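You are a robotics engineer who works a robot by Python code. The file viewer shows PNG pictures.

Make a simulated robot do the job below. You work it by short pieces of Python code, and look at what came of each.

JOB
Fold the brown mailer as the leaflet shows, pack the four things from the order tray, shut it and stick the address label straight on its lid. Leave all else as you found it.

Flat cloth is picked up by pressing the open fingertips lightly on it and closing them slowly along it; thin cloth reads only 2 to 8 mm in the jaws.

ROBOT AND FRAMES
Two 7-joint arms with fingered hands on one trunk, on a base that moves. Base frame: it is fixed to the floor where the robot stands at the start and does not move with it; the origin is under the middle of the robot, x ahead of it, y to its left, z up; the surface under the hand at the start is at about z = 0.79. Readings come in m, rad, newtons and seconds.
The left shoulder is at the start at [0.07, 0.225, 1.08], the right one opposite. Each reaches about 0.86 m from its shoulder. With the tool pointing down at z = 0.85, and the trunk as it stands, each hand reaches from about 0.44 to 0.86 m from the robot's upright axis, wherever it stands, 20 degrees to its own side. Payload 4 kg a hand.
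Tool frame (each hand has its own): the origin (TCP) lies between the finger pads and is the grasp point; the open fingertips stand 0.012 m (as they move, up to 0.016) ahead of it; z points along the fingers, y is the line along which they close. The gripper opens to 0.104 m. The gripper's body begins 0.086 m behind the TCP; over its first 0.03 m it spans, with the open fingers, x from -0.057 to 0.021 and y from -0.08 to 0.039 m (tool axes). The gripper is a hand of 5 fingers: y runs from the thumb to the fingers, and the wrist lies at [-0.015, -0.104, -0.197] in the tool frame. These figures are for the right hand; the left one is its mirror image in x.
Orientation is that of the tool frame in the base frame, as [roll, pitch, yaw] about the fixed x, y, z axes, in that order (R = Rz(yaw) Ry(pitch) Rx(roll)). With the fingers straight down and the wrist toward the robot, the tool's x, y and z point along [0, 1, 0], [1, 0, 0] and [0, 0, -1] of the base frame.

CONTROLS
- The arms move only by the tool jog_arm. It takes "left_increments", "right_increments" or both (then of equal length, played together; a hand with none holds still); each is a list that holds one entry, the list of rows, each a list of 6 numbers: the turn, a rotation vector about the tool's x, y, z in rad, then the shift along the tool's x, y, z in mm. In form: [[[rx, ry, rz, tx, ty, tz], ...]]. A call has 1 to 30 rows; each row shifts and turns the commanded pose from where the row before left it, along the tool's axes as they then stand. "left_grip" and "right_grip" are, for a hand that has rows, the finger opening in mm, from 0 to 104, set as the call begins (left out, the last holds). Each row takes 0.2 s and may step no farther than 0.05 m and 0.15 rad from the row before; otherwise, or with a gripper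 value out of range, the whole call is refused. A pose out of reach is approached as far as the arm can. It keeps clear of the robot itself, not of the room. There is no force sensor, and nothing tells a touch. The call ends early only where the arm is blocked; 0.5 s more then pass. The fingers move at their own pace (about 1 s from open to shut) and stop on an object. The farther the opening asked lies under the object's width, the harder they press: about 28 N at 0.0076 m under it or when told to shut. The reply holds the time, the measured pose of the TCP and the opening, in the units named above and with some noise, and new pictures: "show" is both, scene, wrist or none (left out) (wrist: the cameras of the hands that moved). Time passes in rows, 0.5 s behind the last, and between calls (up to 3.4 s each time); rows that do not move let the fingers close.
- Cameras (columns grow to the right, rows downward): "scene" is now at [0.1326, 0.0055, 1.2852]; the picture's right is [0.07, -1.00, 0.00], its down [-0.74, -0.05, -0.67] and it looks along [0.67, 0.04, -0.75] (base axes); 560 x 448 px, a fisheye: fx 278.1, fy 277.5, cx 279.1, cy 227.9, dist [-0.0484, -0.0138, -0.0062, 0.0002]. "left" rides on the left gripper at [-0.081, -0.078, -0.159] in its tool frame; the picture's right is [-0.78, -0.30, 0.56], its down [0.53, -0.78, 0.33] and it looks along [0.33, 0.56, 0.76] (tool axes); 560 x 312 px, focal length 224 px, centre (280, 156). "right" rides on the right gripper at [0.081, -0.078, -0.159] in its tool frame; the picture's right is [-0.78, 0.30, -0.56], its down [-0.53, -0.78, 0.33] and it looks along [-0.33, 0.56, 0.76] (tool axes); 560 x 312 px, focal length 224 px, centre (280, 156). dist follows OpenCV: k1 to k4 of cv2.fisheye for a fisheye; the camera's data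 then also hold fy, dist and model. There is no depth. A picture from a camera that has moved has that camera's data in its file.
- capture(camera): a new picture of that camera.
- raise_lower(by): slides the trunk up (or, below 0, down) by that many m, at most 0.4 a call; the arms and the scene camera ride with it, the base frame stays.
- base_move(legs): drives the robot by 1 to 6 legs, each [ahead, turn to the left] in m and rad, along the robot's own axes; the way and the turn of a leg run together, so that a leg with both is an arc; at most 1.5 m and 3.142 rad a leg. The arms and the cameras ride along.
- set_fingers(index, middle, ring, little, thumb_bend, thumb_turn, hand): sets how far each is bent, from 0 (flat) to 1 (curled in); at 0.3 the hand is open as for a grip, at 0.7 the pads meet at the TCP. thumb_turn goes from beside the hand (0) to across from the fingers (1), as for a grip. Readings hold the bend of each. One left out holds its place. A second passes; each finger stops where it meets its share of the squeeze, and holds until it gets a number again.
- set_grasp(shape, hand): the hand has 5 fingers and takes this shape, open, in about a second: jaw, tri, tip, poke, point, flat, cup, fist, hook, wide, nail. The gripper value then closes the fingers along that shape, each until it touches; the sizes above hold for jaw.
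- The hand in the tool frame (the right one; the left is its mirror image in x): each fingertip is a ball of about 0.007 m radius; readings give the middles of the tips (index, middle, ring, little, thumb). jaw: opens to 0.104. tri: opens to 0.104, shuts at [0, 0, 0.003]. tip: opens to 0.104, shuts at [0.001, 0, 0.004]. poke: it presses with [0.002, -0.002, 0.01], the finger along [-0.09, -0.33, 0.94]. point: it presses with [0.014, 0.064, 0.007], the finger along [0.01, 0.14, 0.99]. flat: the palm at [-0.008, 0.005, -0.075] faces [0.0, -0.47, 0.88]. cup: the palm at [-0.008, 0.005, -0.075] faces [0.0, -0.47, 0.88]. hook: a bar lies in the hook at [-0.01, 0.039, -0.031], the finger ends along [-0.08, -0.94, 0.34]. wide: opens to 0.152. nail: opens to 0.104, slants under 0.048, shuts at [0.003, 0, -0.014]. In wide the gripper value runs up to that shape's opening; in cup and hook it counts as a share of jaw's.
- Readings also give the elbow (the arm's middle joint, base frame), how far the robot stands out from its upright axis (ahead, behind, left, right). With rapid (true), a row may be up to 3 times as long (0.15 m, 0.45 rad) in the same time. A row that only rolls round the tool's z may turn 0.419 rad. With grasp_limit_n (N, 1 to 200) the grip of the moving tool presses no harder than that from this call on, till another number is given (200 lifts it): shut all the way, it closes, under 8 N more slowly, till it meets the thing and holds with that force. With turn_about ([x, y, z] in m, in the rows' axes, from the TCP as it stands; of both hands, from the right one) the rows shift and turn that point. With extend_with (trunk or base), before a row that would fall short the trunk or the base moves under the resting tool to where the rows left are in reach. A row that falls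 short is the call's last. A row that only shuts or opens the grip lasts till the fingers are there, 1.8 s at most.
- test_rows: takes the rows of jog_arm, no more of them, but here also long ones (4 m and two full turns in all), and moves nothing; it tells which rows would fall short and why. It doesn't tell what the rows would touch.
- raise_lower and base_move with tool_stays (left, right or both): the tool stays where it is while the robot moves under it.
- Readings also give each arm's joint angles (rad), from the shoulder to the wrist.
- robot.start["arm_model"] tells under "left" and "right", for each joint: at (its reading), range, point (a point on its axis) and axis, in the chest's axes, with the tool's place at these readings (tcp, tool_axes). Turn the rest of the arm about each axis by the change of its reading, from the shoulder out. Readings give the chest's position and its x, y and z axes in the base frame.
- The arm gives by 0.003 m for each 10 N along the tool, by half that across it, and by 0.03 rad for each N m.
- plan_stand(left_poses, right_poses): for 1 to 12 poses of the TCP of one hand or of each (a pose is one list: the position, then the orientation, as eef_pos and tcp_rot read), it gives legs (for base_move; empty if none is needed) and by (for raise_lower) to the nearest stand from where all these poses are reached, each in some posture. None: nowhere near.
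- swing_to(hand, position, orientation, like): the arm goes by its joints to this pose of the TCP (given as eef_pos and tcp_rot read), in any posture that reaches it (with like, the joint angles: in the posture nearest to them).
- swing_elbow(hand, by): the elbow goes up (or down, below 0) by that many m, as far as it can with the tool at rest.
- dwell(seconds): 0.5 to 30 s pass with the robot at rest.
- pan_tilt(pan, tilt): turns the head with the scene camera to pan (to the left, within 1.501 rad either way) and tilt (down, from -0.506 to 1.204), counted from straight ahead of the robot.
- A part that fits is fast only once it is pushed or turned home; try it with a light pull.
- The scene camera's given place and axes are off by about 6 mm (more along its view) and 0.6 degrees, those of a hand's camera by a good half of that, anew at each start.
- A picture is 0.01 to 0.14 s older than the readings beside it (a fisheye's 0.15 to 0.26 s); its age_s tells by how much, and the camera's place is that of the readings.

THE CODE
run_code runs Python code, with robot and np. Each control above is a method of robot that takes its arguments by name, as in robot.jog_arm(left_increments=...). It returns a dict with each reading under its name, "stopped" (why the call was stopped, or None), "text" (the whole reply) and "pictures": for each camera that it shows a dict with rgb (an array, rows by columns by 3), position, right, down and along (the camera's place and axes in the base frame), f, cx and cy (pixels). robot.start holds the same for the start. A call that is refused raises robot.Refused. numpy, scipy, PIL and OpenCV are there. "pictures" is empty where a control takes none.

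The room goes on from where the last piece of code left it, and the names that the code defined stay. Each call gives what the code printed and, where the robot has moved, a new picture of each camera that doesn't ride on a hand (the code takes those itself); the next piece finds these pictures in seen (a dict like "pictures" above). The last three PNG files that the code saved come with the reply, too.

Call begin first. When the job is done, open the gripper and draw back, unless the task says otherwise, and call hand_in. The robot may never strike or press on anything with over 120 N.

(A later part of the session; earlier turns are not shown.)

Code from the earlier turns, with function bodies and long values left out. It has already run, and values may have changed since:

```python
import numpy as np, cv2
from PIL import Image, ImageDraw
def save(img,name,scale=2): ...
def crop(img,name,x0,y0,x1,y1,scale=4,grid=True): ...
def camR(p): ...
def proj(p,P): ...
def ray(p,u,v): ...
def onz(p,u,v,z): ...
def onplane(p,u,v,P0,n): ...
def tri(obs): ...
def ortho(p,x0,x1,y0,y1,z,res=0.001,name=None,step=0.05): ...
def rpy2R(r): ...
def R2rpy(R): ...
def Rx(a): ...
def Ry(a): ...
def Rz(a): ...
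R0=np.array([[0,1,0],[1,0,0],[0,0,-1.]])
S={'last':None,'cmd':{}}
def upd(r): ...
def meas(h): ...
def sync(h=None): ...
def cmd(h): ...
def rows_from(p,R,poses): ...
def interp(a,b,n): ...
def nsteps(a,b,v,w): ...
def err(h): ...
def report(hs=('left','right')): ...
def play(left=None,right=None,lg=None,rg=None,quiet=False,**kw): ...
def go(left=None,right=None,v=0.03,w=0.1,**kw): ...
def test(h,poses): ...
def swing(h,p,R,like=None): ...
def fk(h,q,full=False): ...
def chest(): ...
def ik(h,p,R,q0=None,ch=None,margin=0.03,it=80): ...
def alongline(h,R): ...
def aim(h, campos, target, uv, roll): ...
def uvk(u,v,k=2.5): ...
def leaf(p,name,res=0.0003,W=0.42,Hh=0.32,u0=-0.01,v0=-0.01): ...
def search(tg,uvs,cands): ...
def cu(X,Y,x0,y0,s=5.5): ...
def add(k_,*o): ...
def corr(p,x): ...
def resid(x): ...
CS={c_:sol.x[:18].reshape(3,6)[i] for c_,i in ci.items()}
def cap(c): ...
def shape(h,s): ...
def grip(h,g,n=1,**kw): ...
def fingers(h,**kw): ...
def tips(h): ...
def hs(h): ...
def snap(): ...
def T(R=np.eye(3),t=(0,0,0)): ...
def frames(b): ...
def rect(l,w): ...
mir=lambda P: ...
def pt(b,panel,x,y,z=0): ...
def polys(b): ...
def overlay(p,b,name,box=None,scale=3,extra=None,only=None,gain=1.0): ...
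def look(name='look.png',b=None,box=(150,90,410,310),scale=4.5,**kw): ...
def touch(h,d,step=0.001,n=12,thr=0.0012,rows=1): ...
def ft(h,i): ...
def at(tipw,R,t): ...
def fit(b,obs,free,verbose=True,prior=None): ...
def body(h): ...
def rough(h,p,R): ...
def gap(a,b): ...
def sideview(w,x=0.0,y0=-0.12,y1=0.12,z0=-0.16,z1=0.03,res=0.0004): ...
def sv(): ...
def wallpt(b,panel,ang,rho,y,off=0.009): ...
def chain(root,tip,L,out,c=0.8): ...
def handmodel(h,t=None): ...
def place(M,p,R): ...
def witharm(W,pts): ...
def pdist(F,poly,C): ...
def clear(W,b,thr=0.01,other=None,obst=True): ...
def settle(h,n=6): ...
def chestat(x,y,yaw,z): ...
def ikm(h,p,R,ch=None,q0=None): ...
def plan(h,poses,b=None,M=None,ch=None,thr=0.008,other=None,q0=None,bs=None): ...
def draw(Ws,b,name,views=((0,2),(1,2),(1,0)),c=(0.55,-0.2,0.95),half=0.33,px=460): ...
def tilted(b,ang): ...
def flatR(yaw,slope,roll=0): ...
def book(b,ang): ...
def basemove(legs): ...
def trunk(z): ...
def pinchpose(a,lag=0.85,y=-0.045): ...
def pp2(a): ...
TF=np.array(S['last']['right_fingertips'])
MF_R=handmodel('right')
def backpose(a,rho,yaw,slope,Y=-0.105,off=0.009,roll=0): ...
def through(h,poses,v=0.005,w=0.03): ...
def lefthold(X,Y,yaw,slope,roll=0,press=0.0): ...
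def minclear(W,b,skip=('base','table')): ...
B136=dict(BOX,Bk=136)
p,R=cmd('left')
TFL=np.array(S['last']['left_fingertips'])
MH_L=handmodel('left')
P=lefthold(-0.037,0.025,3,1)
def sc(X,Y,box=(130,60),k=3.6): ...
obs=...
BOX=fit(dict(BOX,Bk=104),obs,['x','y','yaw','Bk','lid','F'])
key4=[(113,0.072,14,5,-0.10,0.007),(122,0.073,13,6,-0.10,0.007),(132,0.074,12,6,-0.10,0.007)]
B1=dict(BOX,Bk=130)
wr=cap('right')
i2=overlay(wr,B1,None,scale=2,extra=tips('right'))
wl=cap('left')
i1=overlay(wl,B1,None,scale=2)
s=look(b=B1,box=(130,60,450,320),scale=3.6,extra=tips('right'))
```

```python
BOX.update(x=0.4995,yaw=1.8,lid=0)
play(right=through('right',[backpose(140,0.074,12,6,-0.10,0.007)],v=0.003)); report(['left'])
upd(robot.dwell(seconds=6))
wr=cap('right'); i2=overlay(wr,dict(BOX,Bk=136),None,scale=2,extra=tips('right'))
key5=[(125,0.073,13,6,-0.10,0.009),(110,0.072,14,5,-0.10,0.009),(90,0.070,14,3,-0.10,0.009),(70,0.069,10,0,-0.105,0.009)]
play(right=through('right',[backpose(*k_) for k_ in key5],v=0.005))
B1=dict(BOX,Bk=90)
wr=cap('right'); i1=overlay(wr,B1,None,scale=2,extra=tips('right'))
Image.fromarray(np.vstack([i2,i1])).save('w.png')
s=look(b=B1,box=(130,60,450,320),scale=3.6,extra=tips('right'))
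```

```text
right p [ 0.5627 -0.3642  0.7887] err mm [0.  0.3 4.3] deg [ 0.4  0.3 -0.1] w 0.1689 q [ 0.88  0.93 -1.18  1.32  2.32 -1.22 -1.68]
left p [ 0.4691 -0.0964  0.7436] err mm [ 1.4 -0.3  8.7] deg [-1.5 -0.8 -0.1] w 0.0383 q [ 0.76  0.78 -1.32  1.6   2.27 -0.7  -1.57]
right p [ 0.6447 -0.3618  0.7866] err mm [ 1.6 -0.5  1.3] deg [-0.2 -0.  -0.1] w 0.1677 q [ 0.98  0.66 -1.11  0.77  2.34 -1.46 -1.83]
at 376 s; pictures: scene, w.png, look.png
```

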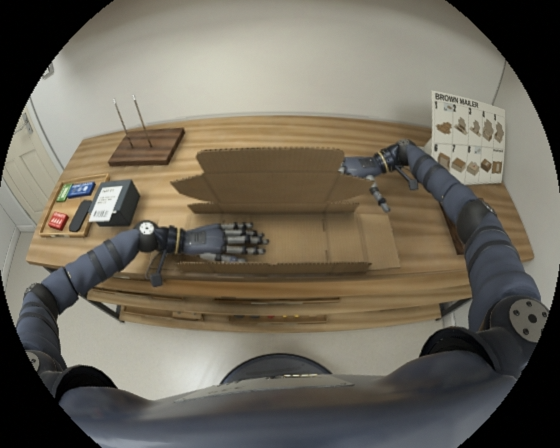

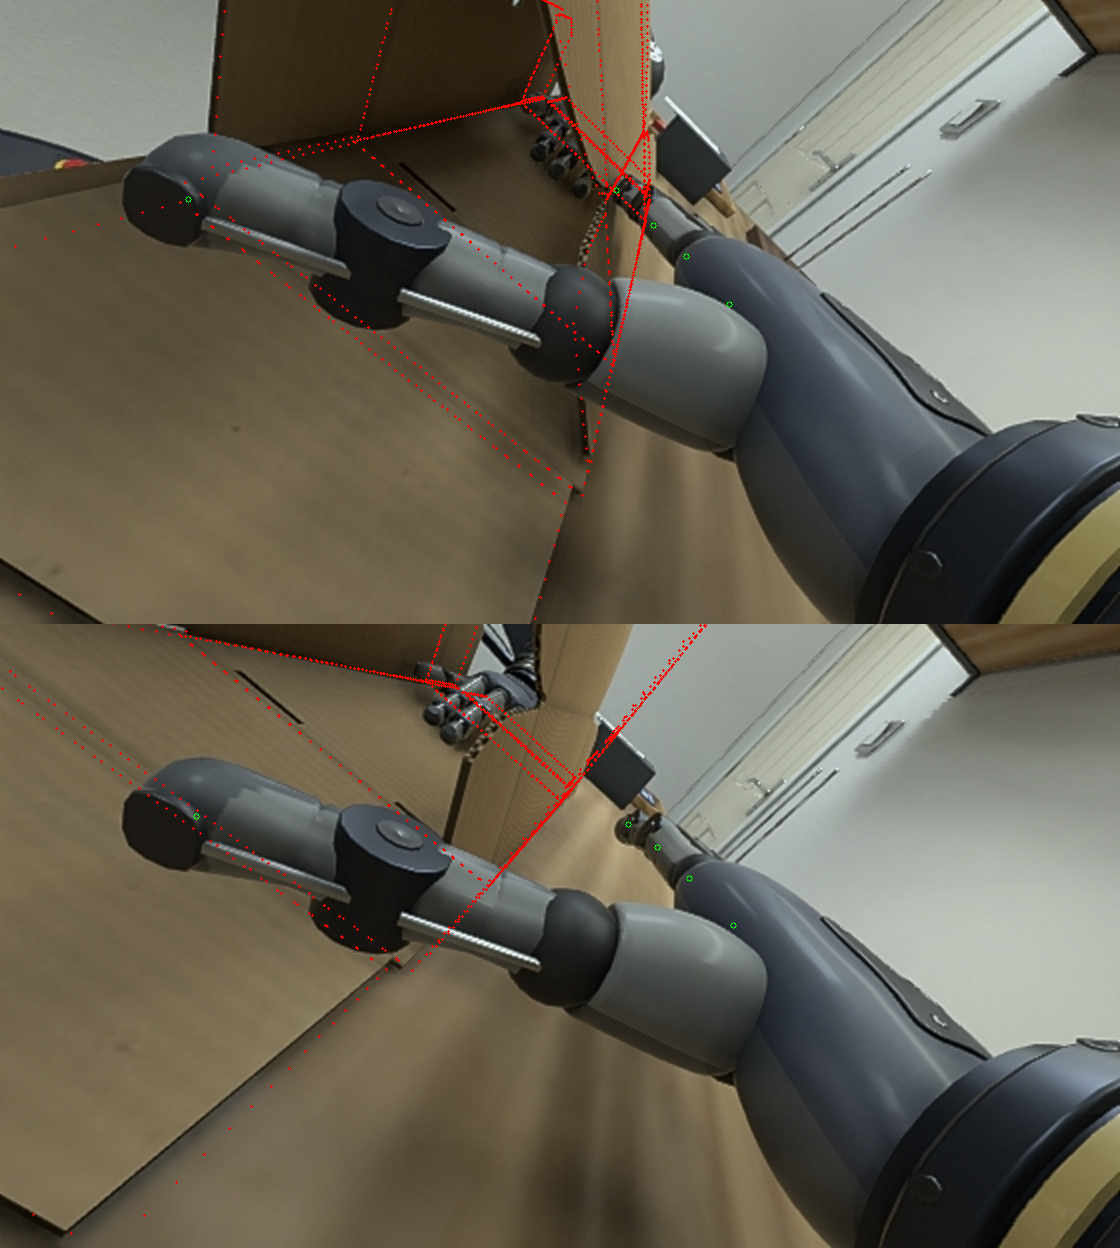

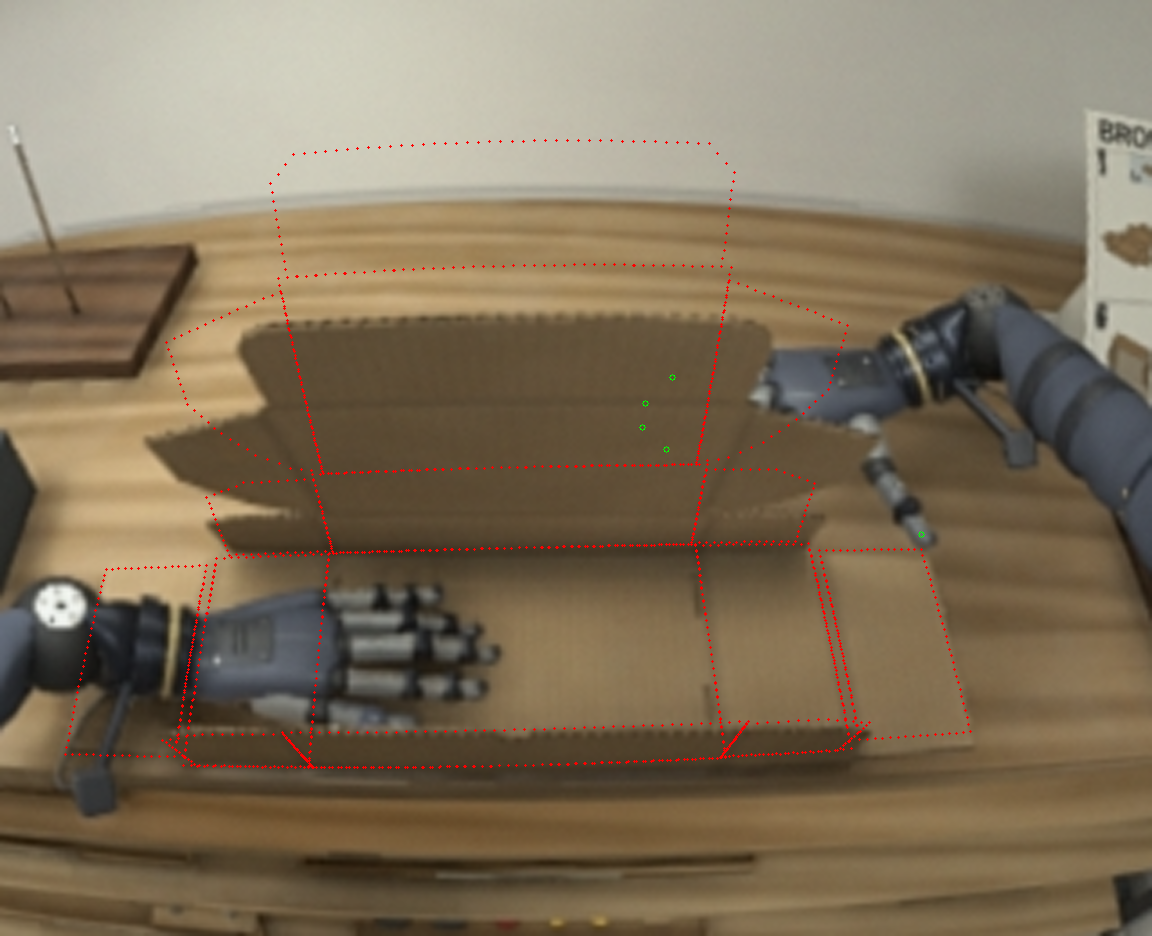

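```python
upd(robot.dwell(seconds=20))
BOX.update(x=0.4975,y=-0.192,yaw=0.9)
B1=dict(BOX,Bk=109)
s=look(b=B1,box=(130,60,450,320),scale=3.6,extra=tips('right'))
wr=cap('right'); overlay(wr,B1,'w.png',scale=2.5,extra=tips('right'));
```

```text
at 396 s; pictures: scene, look.png, w.png
```

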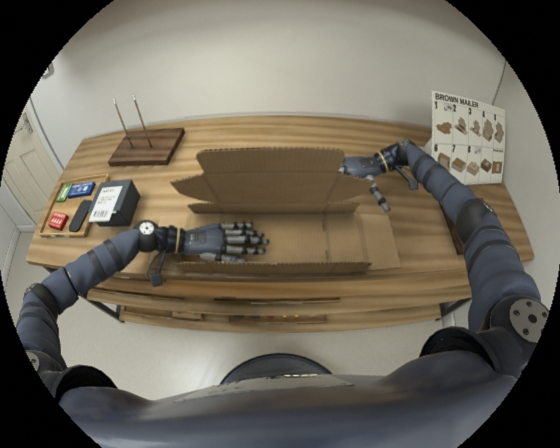

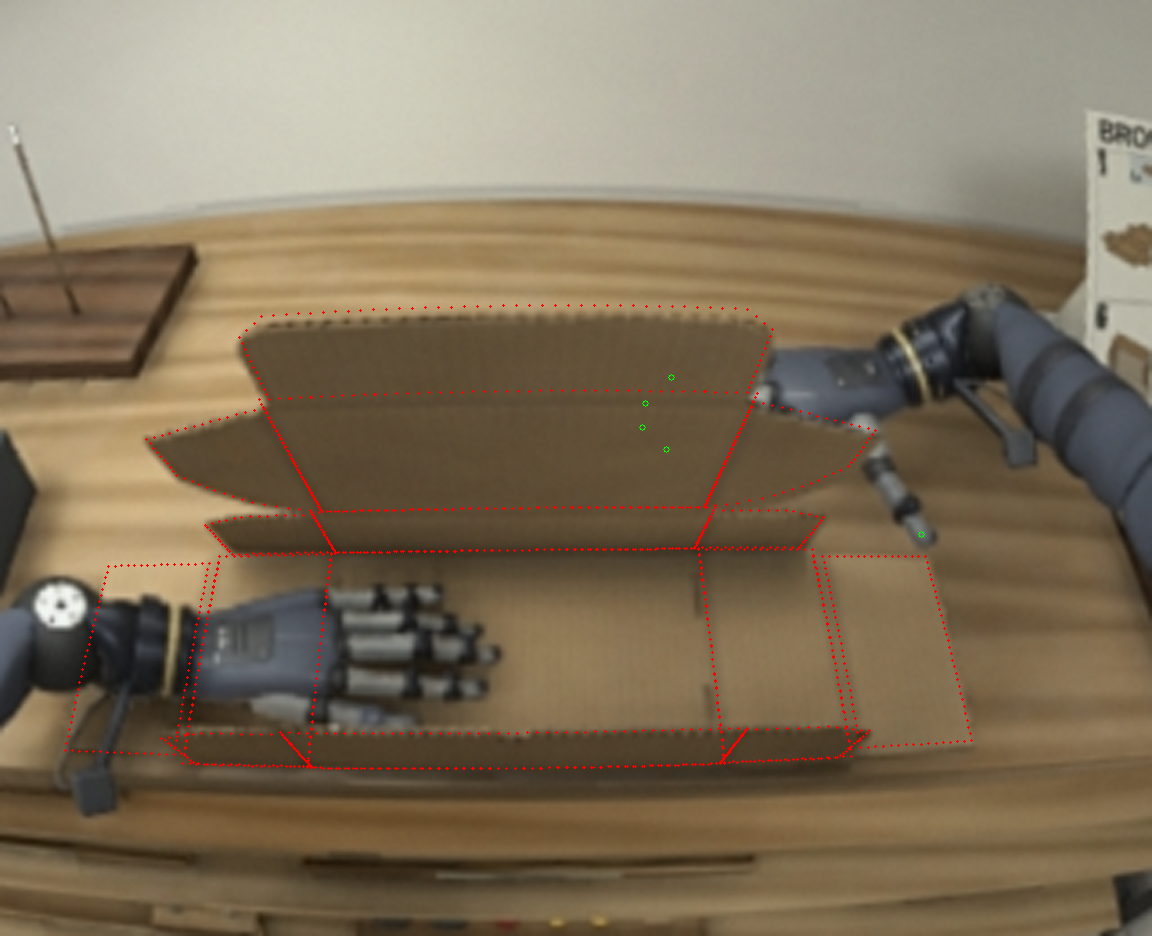

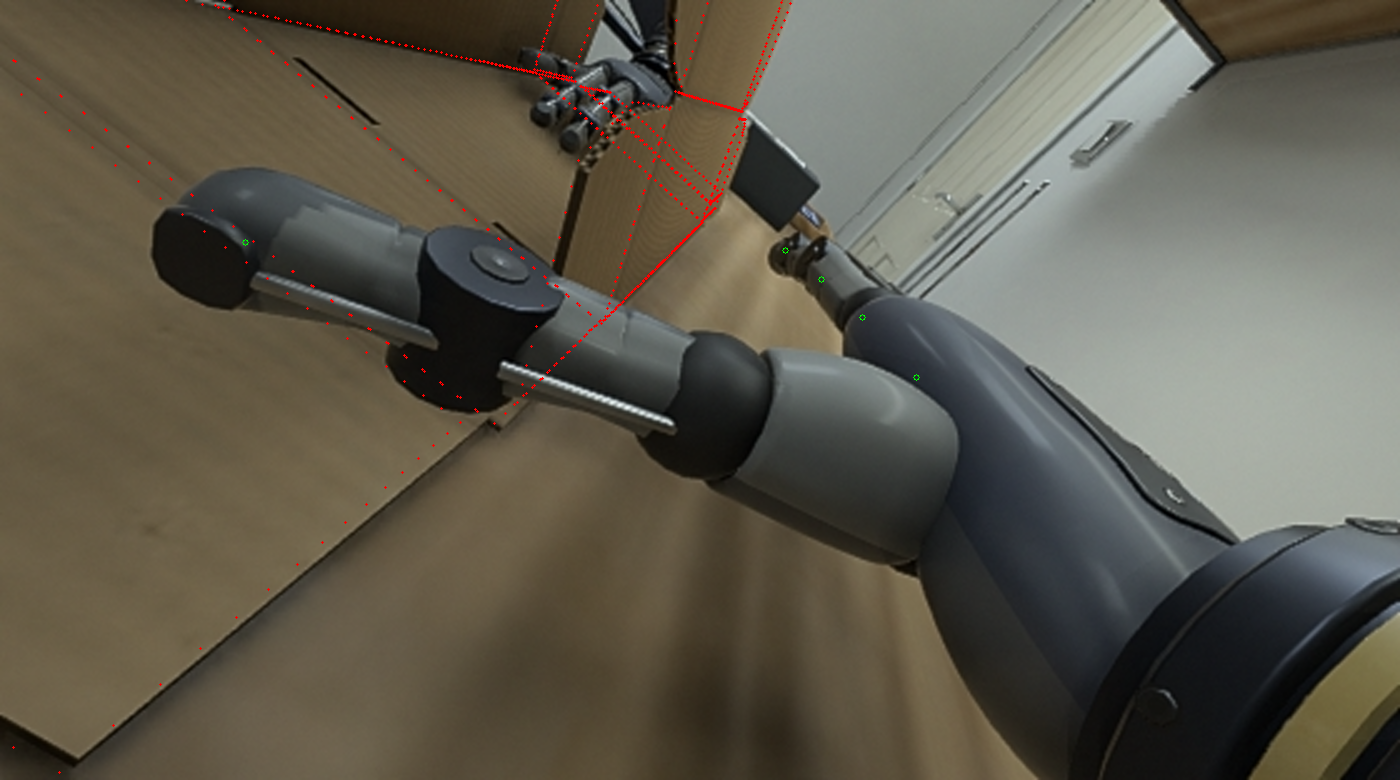

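```python
BOX.update(Bk=109.5,F=79,x=0.497,yaw=0.7)
def bp(X,Y,Z): return pt(BOX,'base',X,Y,Z)
tm=TF[1]
def fpose(P,yaw,slope,t=None): return at(P,flatR(90+BOX['yaw']+yaw,slope),tm if t is None else t)
WL=place(handmodel('left'),*meas('left'))
print((tips('right')[1]-bp(0,0,0)))
way=[fpose(bp(0.135,-0.16,0.06),-8,8),fpose(bp(0.125,-0.225,0.06),-30,15),fpose(bp(0.02,-0.225,0.06),-40,22),fpose(bp(0.02,-0.09,0.055),-40,22)]
pth=through('right',way,v=0.03,w=0.2)
plan('right',pth,b=BOX,M=MF_R,other=WL,thr=0.012)
def inpush(a): return fpose(wallpt(BOX,'Bk',a,0.06,-0.09,-0.009),-40,22)
plan('right',[inpush(a_) for a_ in (109,85,60)],bs=[dict(BOX,Bk=a_) for a_ in (109,85,60)],M=MF_R,other=WL);
```

```text
[ 0.1416 -0.0856  0.0618]
0 [ 0.632 -0.388  0.789] ik 0.0 [ 0.91  0.81 -1.09  0.99  2.34 -1.31 -1.72] []
1 [ 0.621 -0.414  0.793] ik 0.0 [ 0.85  0.95 -1.08  1.17  2.34 -1.17 -1.64] []
2 [ 0.611 -0.441  0.797] ik 0.0 [ 0.81  1.07 -1.07  1.31  2.34 -1.04 -1.56] []
3 [ 0.596 -0.459  0.801] ik 0.0 [ 0.76  1.19 -1.08  1.46  2.33 -0.89 -1.46] []
4 [ 0.581 -0.477  0.805] ik 0.0 [ 0.72  1.3  -1.09  1.6   2.31 -0.74 -1.35] []
5 [ 0.566 -0.496  0.809] ik 0.0 [ 0.69  1.41 -1.12  1.72  2.27 -0.59 -1.22] []
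6 [ 0.542 -0.494  0.811] ik 0.0 [ 0.68  1.48 -1.15  1.83  2.22 -0.51 -1.13] []
7 [ 0.518 -0.493  0.814] ik 0.0 [ 0.66  1.55 -1.18  1.93  2.14 -0.44 -1.03] [(11.2, 'indextip', 'eBR')]
8 [ 0.494 -0.492  0.816] ik 0.0 [ 0.64  1.62 -1.2   2.04  2.04 -0.37 -0.89] []
9 [ 0.47  -0.49   0.819] ik 0.0 [ 0.61  1.68 -1.21  2.13  1.89 -0.31 -0.73] []
10 [ 0.446 -0.489  0.821] ik 0.0 [ 0.55  1.75 -1.2   2.22  1.68 -0.25 -0.5 ] []
11 [ 0.445 -0.462  0.82 ] ik 0.0 [ 0.52  1.69 -1.15  2.27  1.31 -0.28 -0.12] []
12 [ 0.445 -0.435  0.819] ik 0.0 [ 0.55  1.62 -1.16  2.31  1.05 -0.36  0.14] []
13 [ 0.445 -0.408  0.818] ik 0.0 [ 0.58  1.54 -1.16  2.34  0.89 -0.45  0.31] []
14 [ 0.444 -0.381  0.817] ik 0.0 [ 0.58  1.45 -1.15  2.37  0.78 -0.55  0.42] []
15 [ 0.444 -0.354  0.816] ik 0.0 [ 0.59  1.35 -1.14  2.38  0.7  -0.65  0.5 ] []
0 [ 0.478 -0.354  0.815] ik 0.0 [ 0.87  1.31 -1.38  2.28  0.8  -0.61  0.45] [(-8.8, 'ring', 'Bk'), (-5.6, 'ringtip', 'Bk'), (-4.7, 'little', 'dR'), (-3.6, 'ring', 'eBR'), (-3.0, 'little', 'eBR'), (-1.1, 'littletip', 'eBR'), (-0.6, 'ring', 'dR')]
1 [ 0.502 -0.353  0.822] ik 0.0 [ 0.92  1.28 -1.37  2.21  0.91 -0.62  0.37] [(-6.7, 'ringtip', 'Bk'), (-6.3, 'littletip', 'eBR'), (-5.5, 'ring', 'Bk'), (-5.3, 'little', 'eBR'), (0.5, 'middletip', 'Bk'), (1.0, 'ring', 'eBR'), (1.5, 'little', 'dR')]
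2 [ 0.528 -0.353  0.818] ik 0.0 [ 0.96  1.23 -1.38  2.12  0.99 -0.62  0.29] [(-7.1, 'ringtip', 'Bk'), (-3.2, 'littletip', 'eBR'), (-0.6, 'ring', 'Bk'), (0.5, 'middletip', 'Bk'), (3.7, 'little', 'eBR'), (3.9, 'ring', 'eBR'), (5.9, 'littletip', 'dR')]
at 396 s; pictures: none, as the robot has not moved
```

```python
way[-1]=fpose(bp(0.02,-0.085,0.055),-62,25)
def inpush(a): return fpose(wallpt(BOX,'Bk',a,0.06,-0.085,-0.009),-62,25)
plan('right',[way[-1]]+[inpush(a_) for a_ in (109,85,60)],bs=[BOX]+[dict(BOX,Bk=a_) for a_ in (109,85,60)],M=MF_R,other=WL)
print(test('right',way+[inpush(75)]))
play(right=through('right',way,v=0.015,w=0.07))
play(right=through('right',[inpush(a_) for a_ in (110,95,85,75)],v=0.004))
s=cap('scene'); i1=overlay(s,dict(BOX,Bk=75),None,(150,60,410,300),2.6)
play(right=through('right',[inpush(a_) for a_ in (85,100,118)],v=0.005))
s=cap('scene'); i2=overlay(s,dict(BOX,Bk=100),None,(150,60,410,300),2.6)
Image.fromarray(np.hstack([i1,i2])).save('look.png')
```

```text
0 [ 0.421 -0.317  0.822] ik 0.015 [ 0.19  0.92 -0.72  2.48  0.36 -1.31  0.77] []
1 [ 0.455 -0.316  0.821] ik 0.0 [ 0.24  0.91 -0.7   2.44  0.41 -1.3   0.74] [(-3.7, 'ringtip', 'Bk'), (-0.5, 'ring', 'Bk'), (0.5, 'middletip', 'Bk'), (2.4, 'middle', 'Bk'), (2.5, 'littletip', 'eBR'), (4.2, 'ring', 'lid'), (4.8, 'little', 'dR')]
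2 [ 0.479 -0.316  0.827] ik 0.0 [ 0.31  0.89 -0.69  2.38  0.47 -1.3   0.7 ] [(-2.0, 'ringtip', 'Bk'), (0.5, 'middletip', 'Bk'), (4.0, 'ring', 'Bk'), (5.9, 'middle', 'Bk')]
3 [ 0.505 -0.316  0.823] ik 0.0 [ 0.36  0.86 -0.69  2.3   0.51 -1.27  0.65] [(0.2, 'ringtip', 'Bk'), (0.5, 'middletip', 'Bk')]
right hand would fall short: row 4 (row 4: joint 4 at its end (1 is at the shoulder); short by 0.043 m and 0.105 rad; another posture of the arm reaches the last pose; with extend_with the robot looks for a place from which the rows are in reach)
right fingertips at the last pose, as now bent (base frame): [[0.567, -0.261, 0.859], [0.587, -0.276, 0.854], [0.59, -0.299, 0.858], [0.58, -0.33, 0.87], [0.394, -0.247, 0.915]]
right p [ 0.4275 -0.353   0.8203] err mm [  6.6 -36.3  -1.4] deg [ 0.1 -0.5  4.9] w 0.1677 q [ 0.69  1.3  -1.3   2.51  0.37 -0.96  1.02]
right p [ 0.4955 -0.3466  0.8265] err mm [  5.7 -30.8  -0.5] deg [ 0.4 -0.6  5. ] w 0.1677 q [ 0.8   1.2  -1.25  2.32  0.58 -0.93  0.86]
right p [ 0.454  -0.3509  0.8148] err mm [  7.2 -34.5  -0.7] deg [ 0.3 -0.4  4.9] w 0.1677 q [ 0.7   1.26 -1.27  2.43  0.43 -0.93  0.96]
at 411 s; pictures: scene, look.png
```

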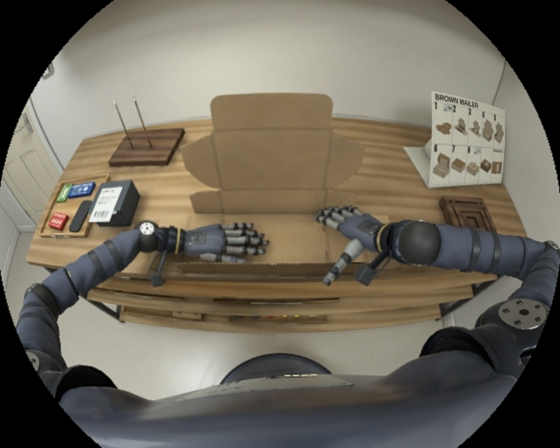

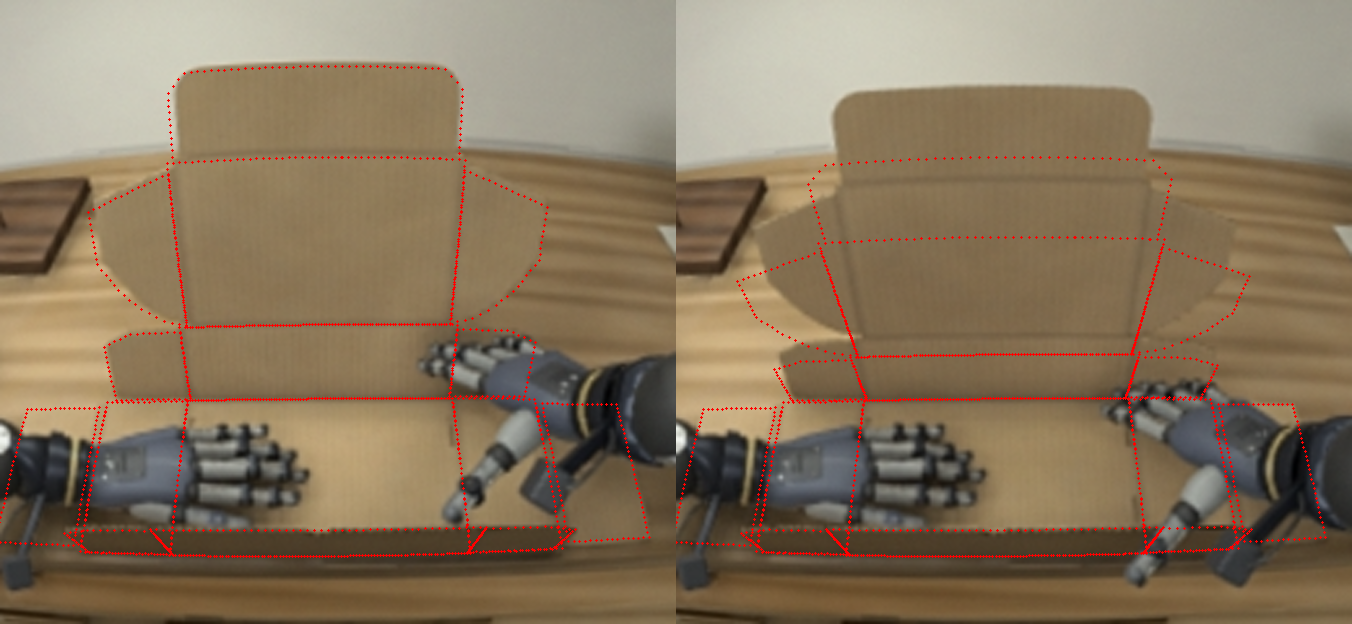

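```python
sync('right')
_play=play
class Short(Exception): pass
def play(left=None,right=None,lg=None,rg=None,quiet=False,tol=0.016,**kw):
    P={'left':left,'right':right}; G={'left':lg,'right':rg}
    hs_=[h for h in P if P[h] is not None]; n=max(len(P[h]) for h in hs_)
    for h in hs_: P[h]=list(P[h])+[P[h][-1]]*(n-len(P[h]))
    for i in range(0,n,30):
        a=dict(kw)
        for h in hs_:
            a[h+'_increments']=[rows_from(*S['cmd'][h],P[h][i:i+30])]
            if G[h] is not None and i==0: a[h+'_grip']=float(G[h])
        r=upd(robot.jog_arm(**a))
        for h in hs_: S['cmd'][h]=(np.array(P[h][min(i+30,n)-1][0],float),P[h][min(i+30,n)-1][1])
        odd=[l for l in r['text'].split('\n') if not l.startswith(('time_s','left_','right_','trunk travel','robot x','stands out','chest ','head pan'))]
        big=[h for h in hs_ if np.linalg.norm(err(h)[0])>tol*1000 or np.linalg.norm(err(h)[1])>4]
        if odd: print('NOTE',odd)
        if r['stopped'] or big or any('short' in l for l in odd):
            report(hs_)
            for h in hs_: sync(h)
            raise Short(str(r['stopped'])+str(big))
    if not quiet: report(hs_)
    return r
print(S['last']['text'][:300])
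s=look(b=dict(BOX,Bk=86),box=(130,60,450,320),scale=3.6,extra=tips('right'))
wr=cap('right'); overlay(wr,dict(BOX,Bk=86),'w.png',scale=2.5,extra=tips('right'));
```

```text
time_s: 410.9
left_eef_pos: [0.4706, -0.097, 0.7434]
left_tcp_rot: [2.642, -0.007, 0.125]
left_gripper_width: 0.0383
left_shape: fingers
left_bend: [0.07, 0.08, 0.09, 0.0, 0.33, 0.06]
left_fingertips: [[-0.0109, 0.0868, -0.0156], [0.0097, 0.0959, -0.0104], [0.0301, 0.0879, -0.0141], [0.054, 0.0748,
at 411 s; pictures: look.png, w.png
```

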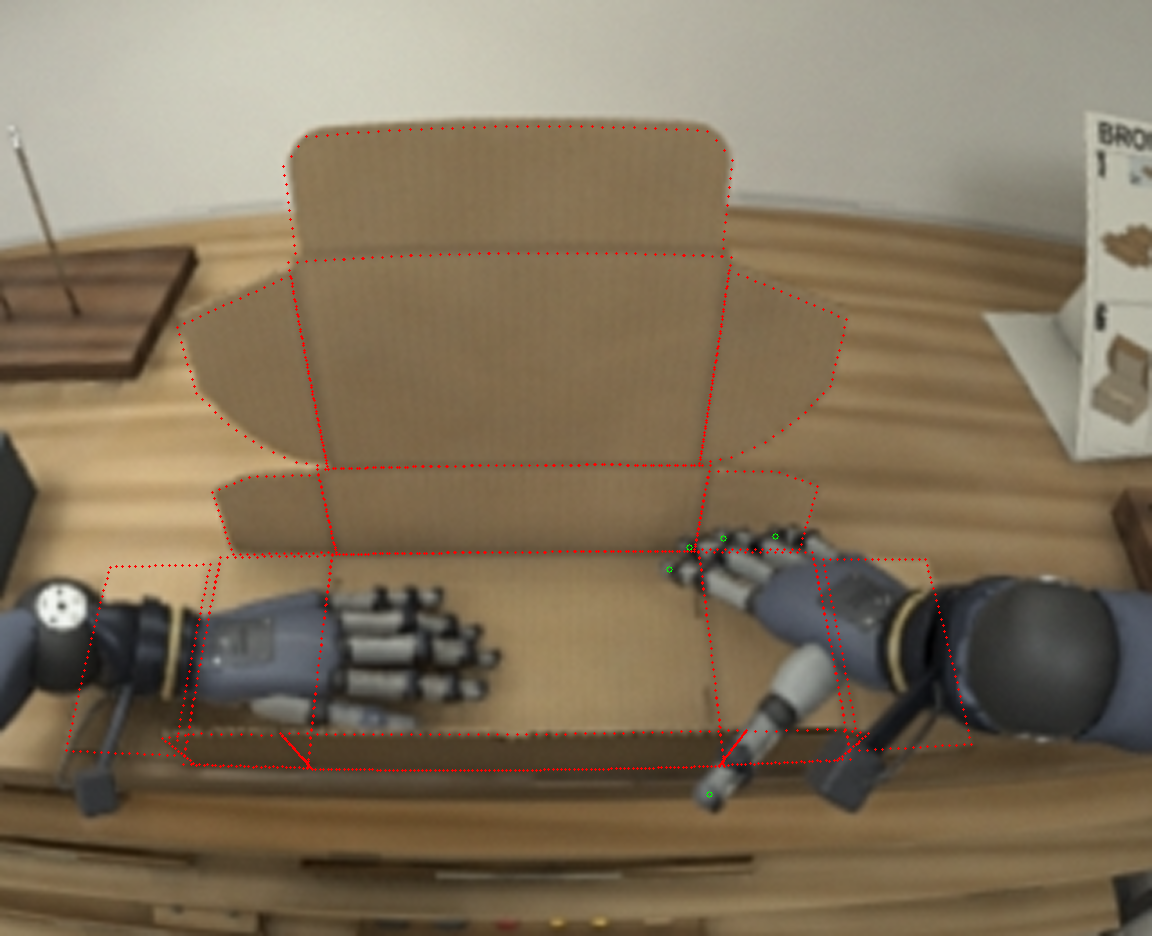

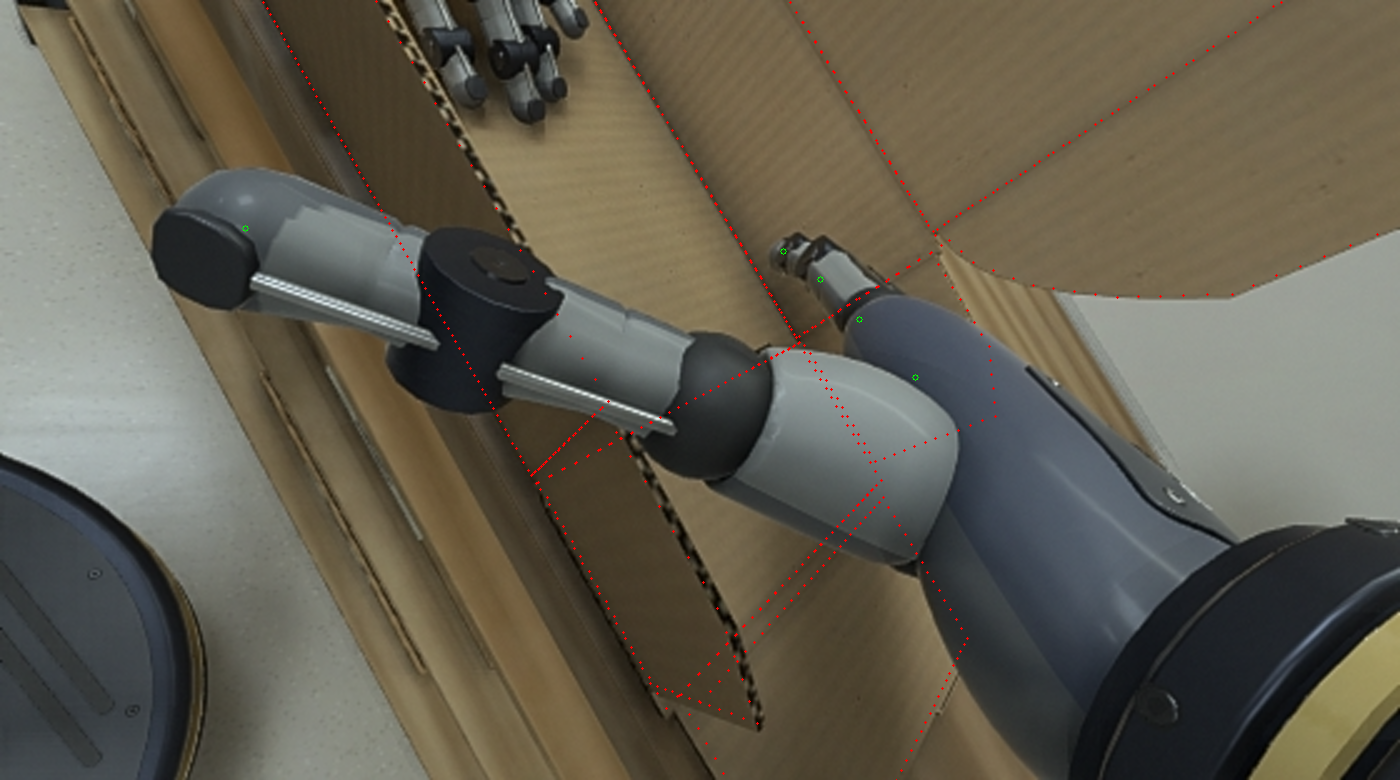

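```python
BOX.update(Bk=85.5,F=77)
way=[fpose(bp(0.02,-0.225,0.06),-40,22),fpose(bp(0.125,-0.228,0.06),-30,15),fpose(bp(0.135,-0.16,0.06),-8,8),backpose(72,0.069,10,0,-0.105,0.009)]
print(test('right',way))
play(right=through('right',way,v=0.015,w=0.07))
def pushback(a,hold=0):
    ks=[(x_,0.072,14,4,-0.10,0.007) for x_ in np.linspace(85,a,4)]
    play(right=through('right',[backpose(*k_) for k_ in ks],v=0.004),quiet=True)
    if hold: upd(robot.dwell(seconds=hold))
    s=cap('scene'); i1=overlay(s,dict(BOX,Bk=a-3),None,(150,60,410,300),2.6)
    play(right=through('right',[backpose(*k_) for k_ in ks[::-1]]+[backpose(72,0.069,10,0,-0.105,0.009)],v=0.005),quiet=True)
    s=cap('scene'); i2=overlay(s,dict(BOX,Bk=92),None,(150,60,410,300),2.6)
    Image.fromarray(np.hstack([i1,i2])).save('look.png')
pushback(111)
```

```text
every row is in reach
right fingertips at the last pose, as now bent (base frame): [[0.61, -0.295, 0.854], [0.63, -0.28, 0.854], [0.654, -0.286, 0.854], [0.68, -0.307, 0.855], [0.544, -0.466, 0.844]]
NOTE ["right joints allow a turn about the tool's z of: [1.047, -1.396]"]
NOTE ["right joints allow a turn about the tool's z of: [1.222, -0.873]"]
right p [ 0.6343 -0.3648  0.7867] err mm [-0.8 -0.2  0.3] deg [ 0.1  0.  -0.1] w 0.1678 q [ 0.96  0.72 -1.16  0.86  2.4  -1.4  -1.82]
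NOTE ["right joints allow a turn about the tool's z of: [1.047, -1.571]"]
NOTE ["right joints allow a turn about the tool's z of: [1.222, -0.698]"]
at 425 s; pictures: scene, look.png
```

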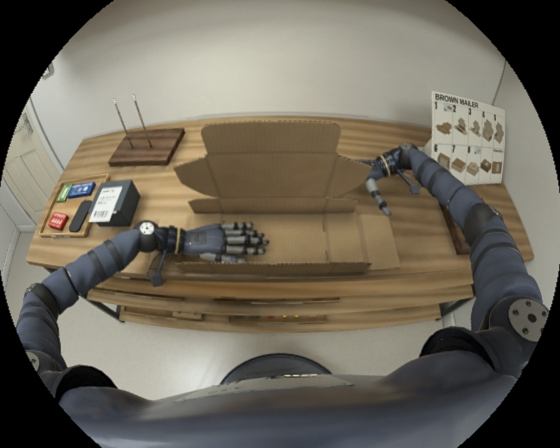

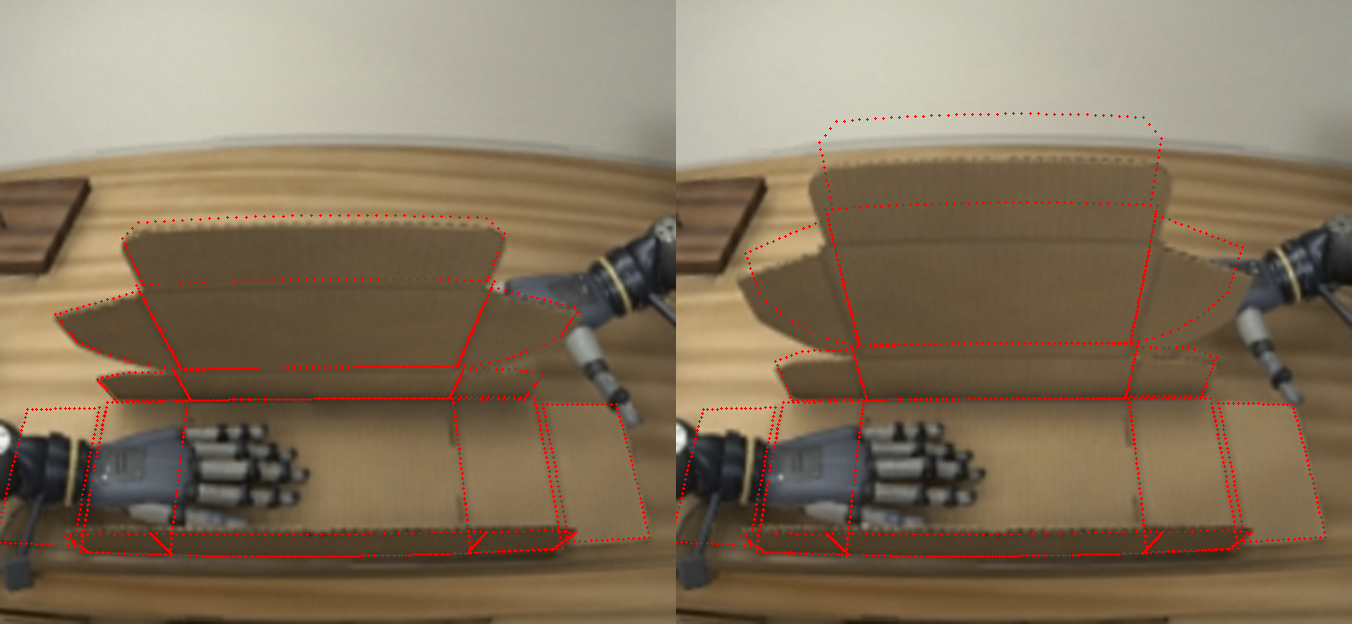

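```python
import inspect
src=r'''
def play(left=None,right=None,lg=None,rg=None,quiet=False,tol=0.016,**kw):
    P={'left':left,'right':right}; G={'left':lg,'right':rg}
    hs_=[h for h in P if P[h] is not None]; n=max(len(P[h]) for h in hs_)
    for h in hs_: P[h]=list(P[h])+[P[h][-1]]*(n-len(P[h]))
    for i in range(0,n,30):
        a=dict(kw)
        for h in hs_:
            a[h+'_increments']=[rows_from(*S['cmd'][h],P[h][i:i+30])]
            if G[h] is not None and i==0: a[h+'_grip']=float(G[h])
        r=upd(robot.jog_arm(**a))
        for h in hs_: S['cmd'][h]=(np.array(P[h][min(i+30,n)-1][0],float),P[h][min(i+30,n)-1][1])
        odd=[l for l in r['text'].split('\n') if not l.startswith(('time_s','left_','right_','trunk travel','robot x','stands out','chest ','head pan')) and 'allow a turn' not in l]
        big=[h for h in hs_ if np.linalg.norm(err(h)[0])>tol*1000 or np.linalg.norm(err(h)[1])>4]
        if odd: print('NOTE',odd)
        if r['stopped'] or big or any('short' in l for l in odd):
            report(hs_)
            for h in hs_: sync(h)
            raise Short(str(r['stopped'])+str(big))
    if not quiet: report(hs_)
    return r
'''
exec(src)
BOX.update(Bk=100)
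way=[fpose(bp(0.135,-0.16,0.06),-8,8),fpose(bp(0.125,-0.228,0.06),-30,15),fpose(bp(0.03,-0.26,0.12),-25,25)]
play(right=through('right',way,v=0.015,w=0.07))
shape('right','point'); settle('right'); fingers('right',index=0.05); settle('right'); hs('right')
TP=np.array(S['last']['right_fingertips']); MP_R=handmodel('right'); tp=TP[0]
def lidpush(a): return fpose(wallpt(BOX,'Bk',a,0.225,-0.085,-0.008),-35,15,tp)
pre=fpose(wallpt(BOX,'Bk',112,0.225,-0.22,-0.008),-35,15,tp)
plan('right',[pre,lidpush(108),lidpush(100),lidpush(78)],bs=[BOX,BOX,BOX,dict(BOX,Bk=78)],M=MP_R)
print(test('right',[pre,lidpush(108),lidpush(78)]))
```

```text
right p [ 0.4752 -0.5407  0.8866] err mm [-1.5  1.2 -0.1] deg [ 0.  -0.3 -0.4] w 0.1682 q [ 0.83  1.76 -1.17  2.01  2.2  -0.77 -1.1 ]
fingers 0.0468 [0.04, 1.0, 1.0, 1.0, 0.98, 0.87] 
   [[0.0109, 0.0906, -0.0191], [-0.0103, -0.0068, -0.0573], [-0.0259, -0.0093, -0.0633], [-0.0373, -0.0096, -0.0673], [0.0181, 0.0322, -0.0264]]
0 [ 0.452 -0.488  0.958] ik 0.0 [ 0.89  1.95 -1.14  2.28  2.32 -0.55 -0.94] []
1 [ 0.465 -0.352  0.964] ik 0.0 [ 0.48  1.48 -0.52  2.45  1.38 -0.74  0.14] []
2 [ 0.495 -0.352  0.973] ik 0.0 [ 0.55  1.35 -0.5   2.35  1.43 -0.87  0.07] [(-0.5, 'indextip', 'lid'), (0.6, 'index', 'lid'), (2.3, 'index', 'tuck')]
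3 [ 0.581 -0.351  0.974] ik 0.0 [ 0.71  1.08 -0.54  2.04  1.43 -1.07 -0.11] [(-0.5, 'indextip', 'lid'), (3.3, 'index', 'lid'), (7.2, 'index', 'tuck')]
every row is in reach
right fingertips at the last pose, as now bent (base frame): [[0.62, -0.276, 1.014], [0.578, -0.374, 1.029], [0.589, -0.385, 1.034], [0.597, -0.393, 1.038], [0.58, -0.322, 1.008]]
at 434 s; pictures: scene
```

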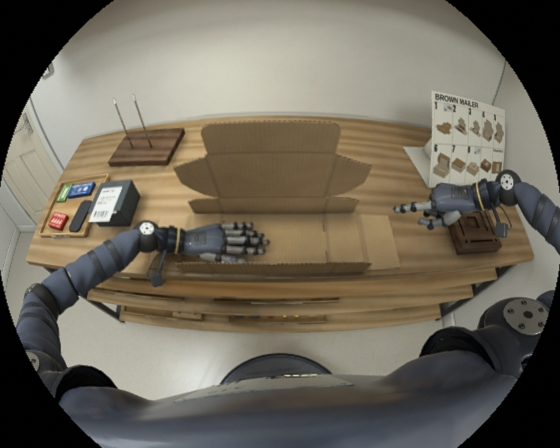

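```python
play(right=through('right',[pre,lidpush(106)],v=0.02,w=0.07))
play(right=through('right',[lidpush(a_) for a_ in (100,90,79)],v=0.008))
s=cap('scene'); i1=overlay(s,dict(BOX,Bk=79),None,(150,60,410,300),2.6)
play(right=through('right',[lidpush(a_) for a_ in (90,104)]+[pre],v=0.012))
s=cap('scene'); i2=overlay(s,dict(BOX,Bk=88),None,(150,60,410,300),2.6)
Image.fromarray(np.hstack([i1,i2])).save('look.png')
wr=cap('right'); overlay(wr,dict(BOX,Bk=88),'w.png',scale=2.5,extra=tips('right'));
```

```text
right p [ 0.4716 -0.3521  0.9683] err mm [-0.4  0.3  1.7] deg [ 0.3  0.1 -0.4] w 0.0468 q [ 0.66  1.47 -0.69  2.43  1.4  -0.74  0.14]
right p [ 0.5776 -0.3501  0.9726] err mm [ 0.8  1.  -2.3] deg [ 0.3  0.1 -0.3] w 0.0468 q [ 0.82  1.15 -0.7   2.06  1.46 -0.97 -0.08]
right p [ 0.4513 -0.4867  0.958 ] err mm [-0.4  0.9 -0.1] deg [ 0.4  0.  -0.3] w 0.0468 q [ 0.87  1.96 -1.13  2.28  2.34 -0.53 -0.95]
at 445 s; pictures: scene, look.png, w.png
```

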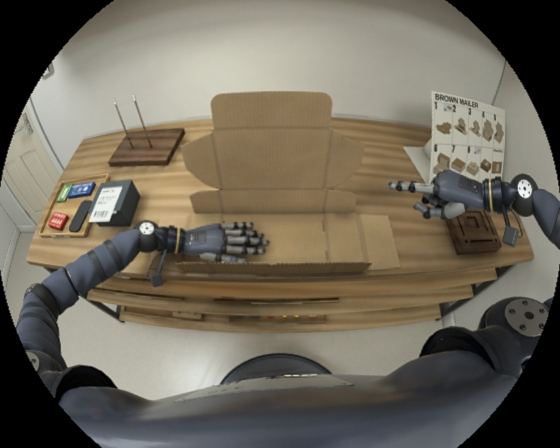

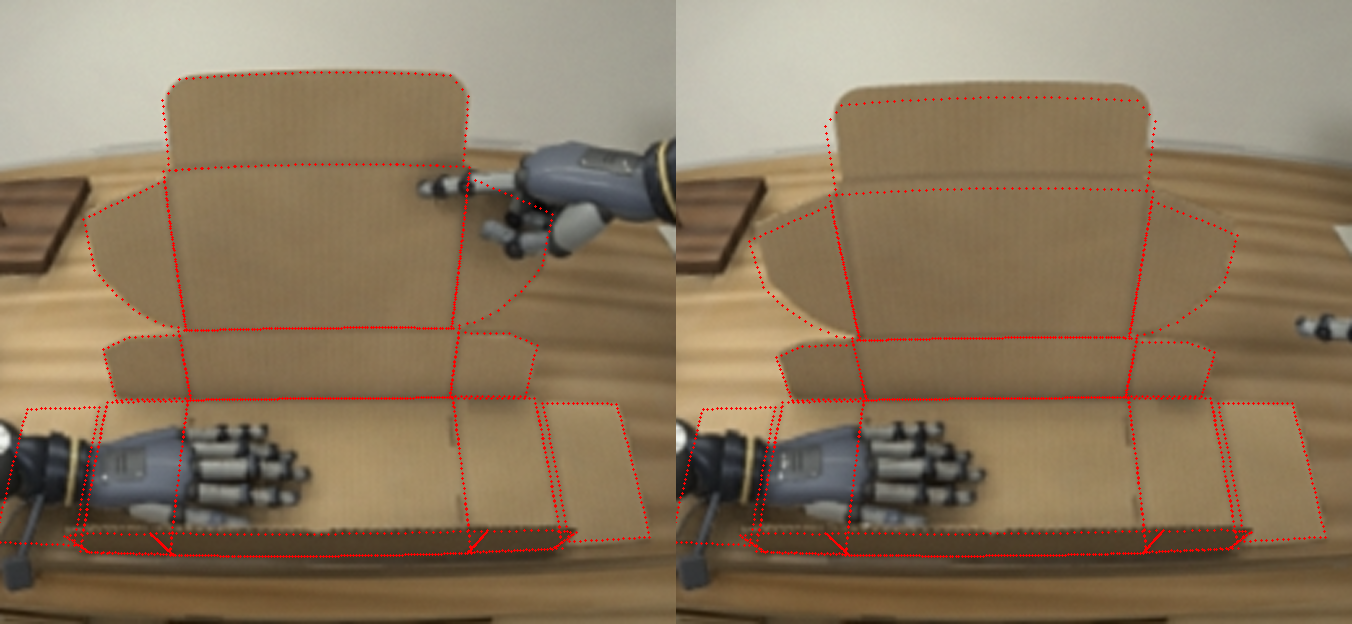

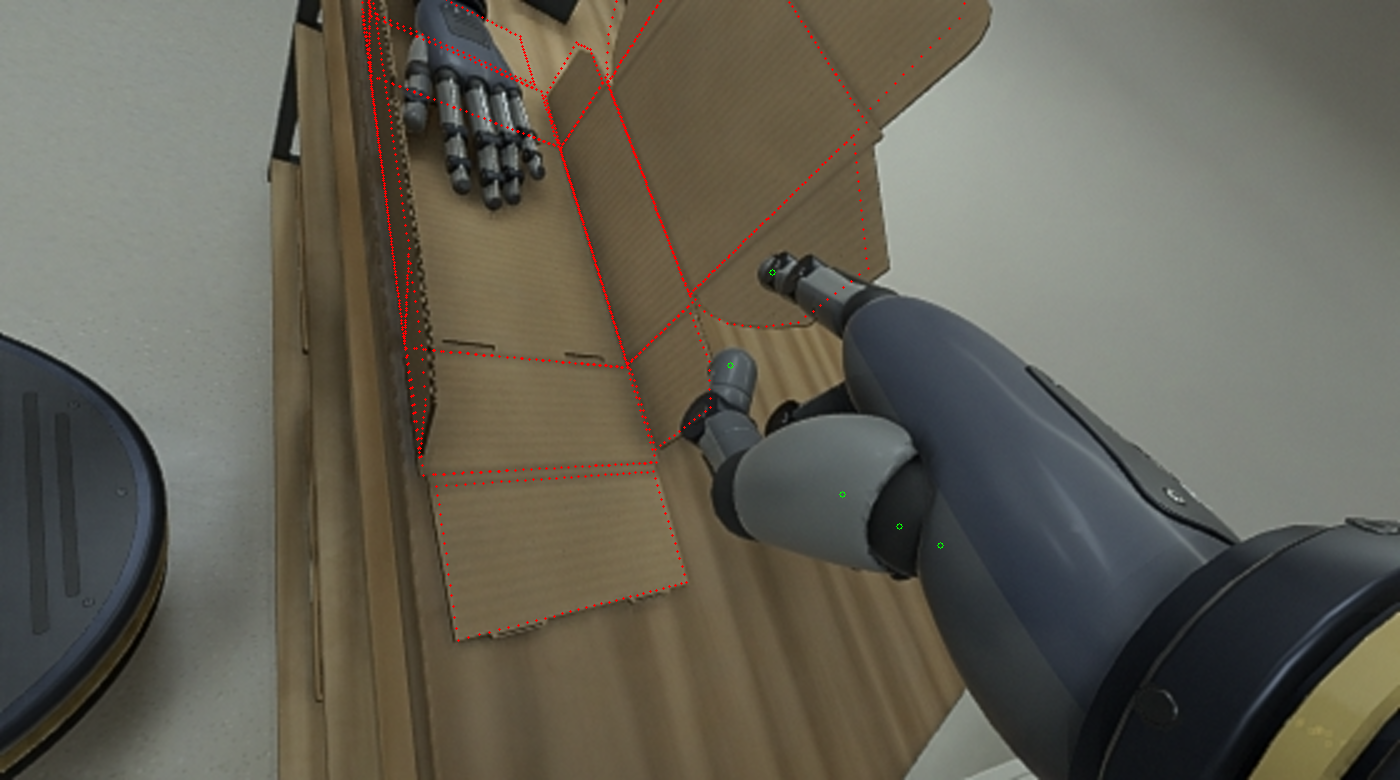

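```python
BOX.update(Bk=86,lid=-1,F=81,x=0.4975,y=-0.1915,yaw=0.6)
p,R=cmd('left'); go(left=(p+[0.004,0,0.02],R),v=0.004); go(left=(p+[0.01,0.03,0.14],R),v=0.02)
go(left=([0.46,0.10,0.98],Rz(-10)@Ry(-10)@R0),right=([0.45,-0.52,0.98],Rz(40)@R0),v=0.025,w=0.08)
shape('left','jaw')
basemove([[0,-0.14],[-0.06,0]]); trunk(1.22)
r=upd(robot.pan_tilt(pan=0.25,tilt=1.0)); s7=corr(r['pictures']['scene'],CS['scene'])
go(left=([0.47,0.36,0.98],Ry(-5)@R0),v=0.03); l1=cap('left')
go(left=([0.58,0.38,1.0],Ry(0)@R0),v=0.03); l2=cap('left')
go(left=([0.46,0.10,0.98],Rz(-10)@Ry(-10)@R0),v=0.03)
save(l1['rgb'],'l1.png',2.5); save(l2['rgb'],'l2.png',2.5)
r=upd(robot.pan_tilt(pan=0.0,tilt=1.0))
s=look(b=BOX,box=(130,60,450,320),scale=3.6)
```

```text
left p [ 0.4721 -0.0976  0.7562] err mm [ 0.4 -1.5  1.3] deg [ 0.1  0.1 -0.2] w 0.0375 q [ 0.81  0.8  -1.35  1.63  2.22 -0.7  -1.48]
left p [ 0.4784 -0.0655  0.8776] err mm [0.7 0.6 2.7] deg [ 0.1  0.1 -0.1] w 0.0375 q [ 1.    0.96 -1.29  1.83  2.24 -0.79 -1.24]
left p [0.4608 0.0988 0.9817] err mm [ 0.8 -1.2  1.7] deg [0.2 0.1 0.1] w 0.0374 q [ 1.35  1.43 -1.31  2.4   1.03 -0.99  0.8 ]
right p [ 0.4496 -0.5196  0.9785] err mm [-0.4  0.4 -1.5] deg [ 0.   0.1 -0.5] w 0.0468 q [ 0.54  2.12 -0.76  2.33  2.05 -0.53 -0.33]
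base None [-0.0139, -0.2107, -0.001] [-0.0101, -0.2106, 1.1498]
trunk None [-0.0122, -0.2116, 1.2211]
left p [0.4685 0.3616 0.9818] err mm [-1.5  1.6  1.8] deg [0.3 0.2 0.1] w 0.0975 q [ 1.15  1.68 -1.35  1.64  1.64 -0.64 -0.06]
left p [0.5774 0.3798 1.0024] err mm [-2.6 -0.2  2.4] deg [-0.  -0.1 -0.1] w 0.0975 q [ 1.35  1.28 -1.33  1.11  1.63 -0.93 -0.22]
left p [0.4594 0.0995 0.9812] err mm [-0.6 -0.5  1.2] deg [ 0.   0.1 -0.1] w 0.0975 q [ 1.13  1.51 -1.36  2.28  0.78 -0.8   0.91]
at 471 s; pictures: scene, l1.png, l2.png, look.png
```

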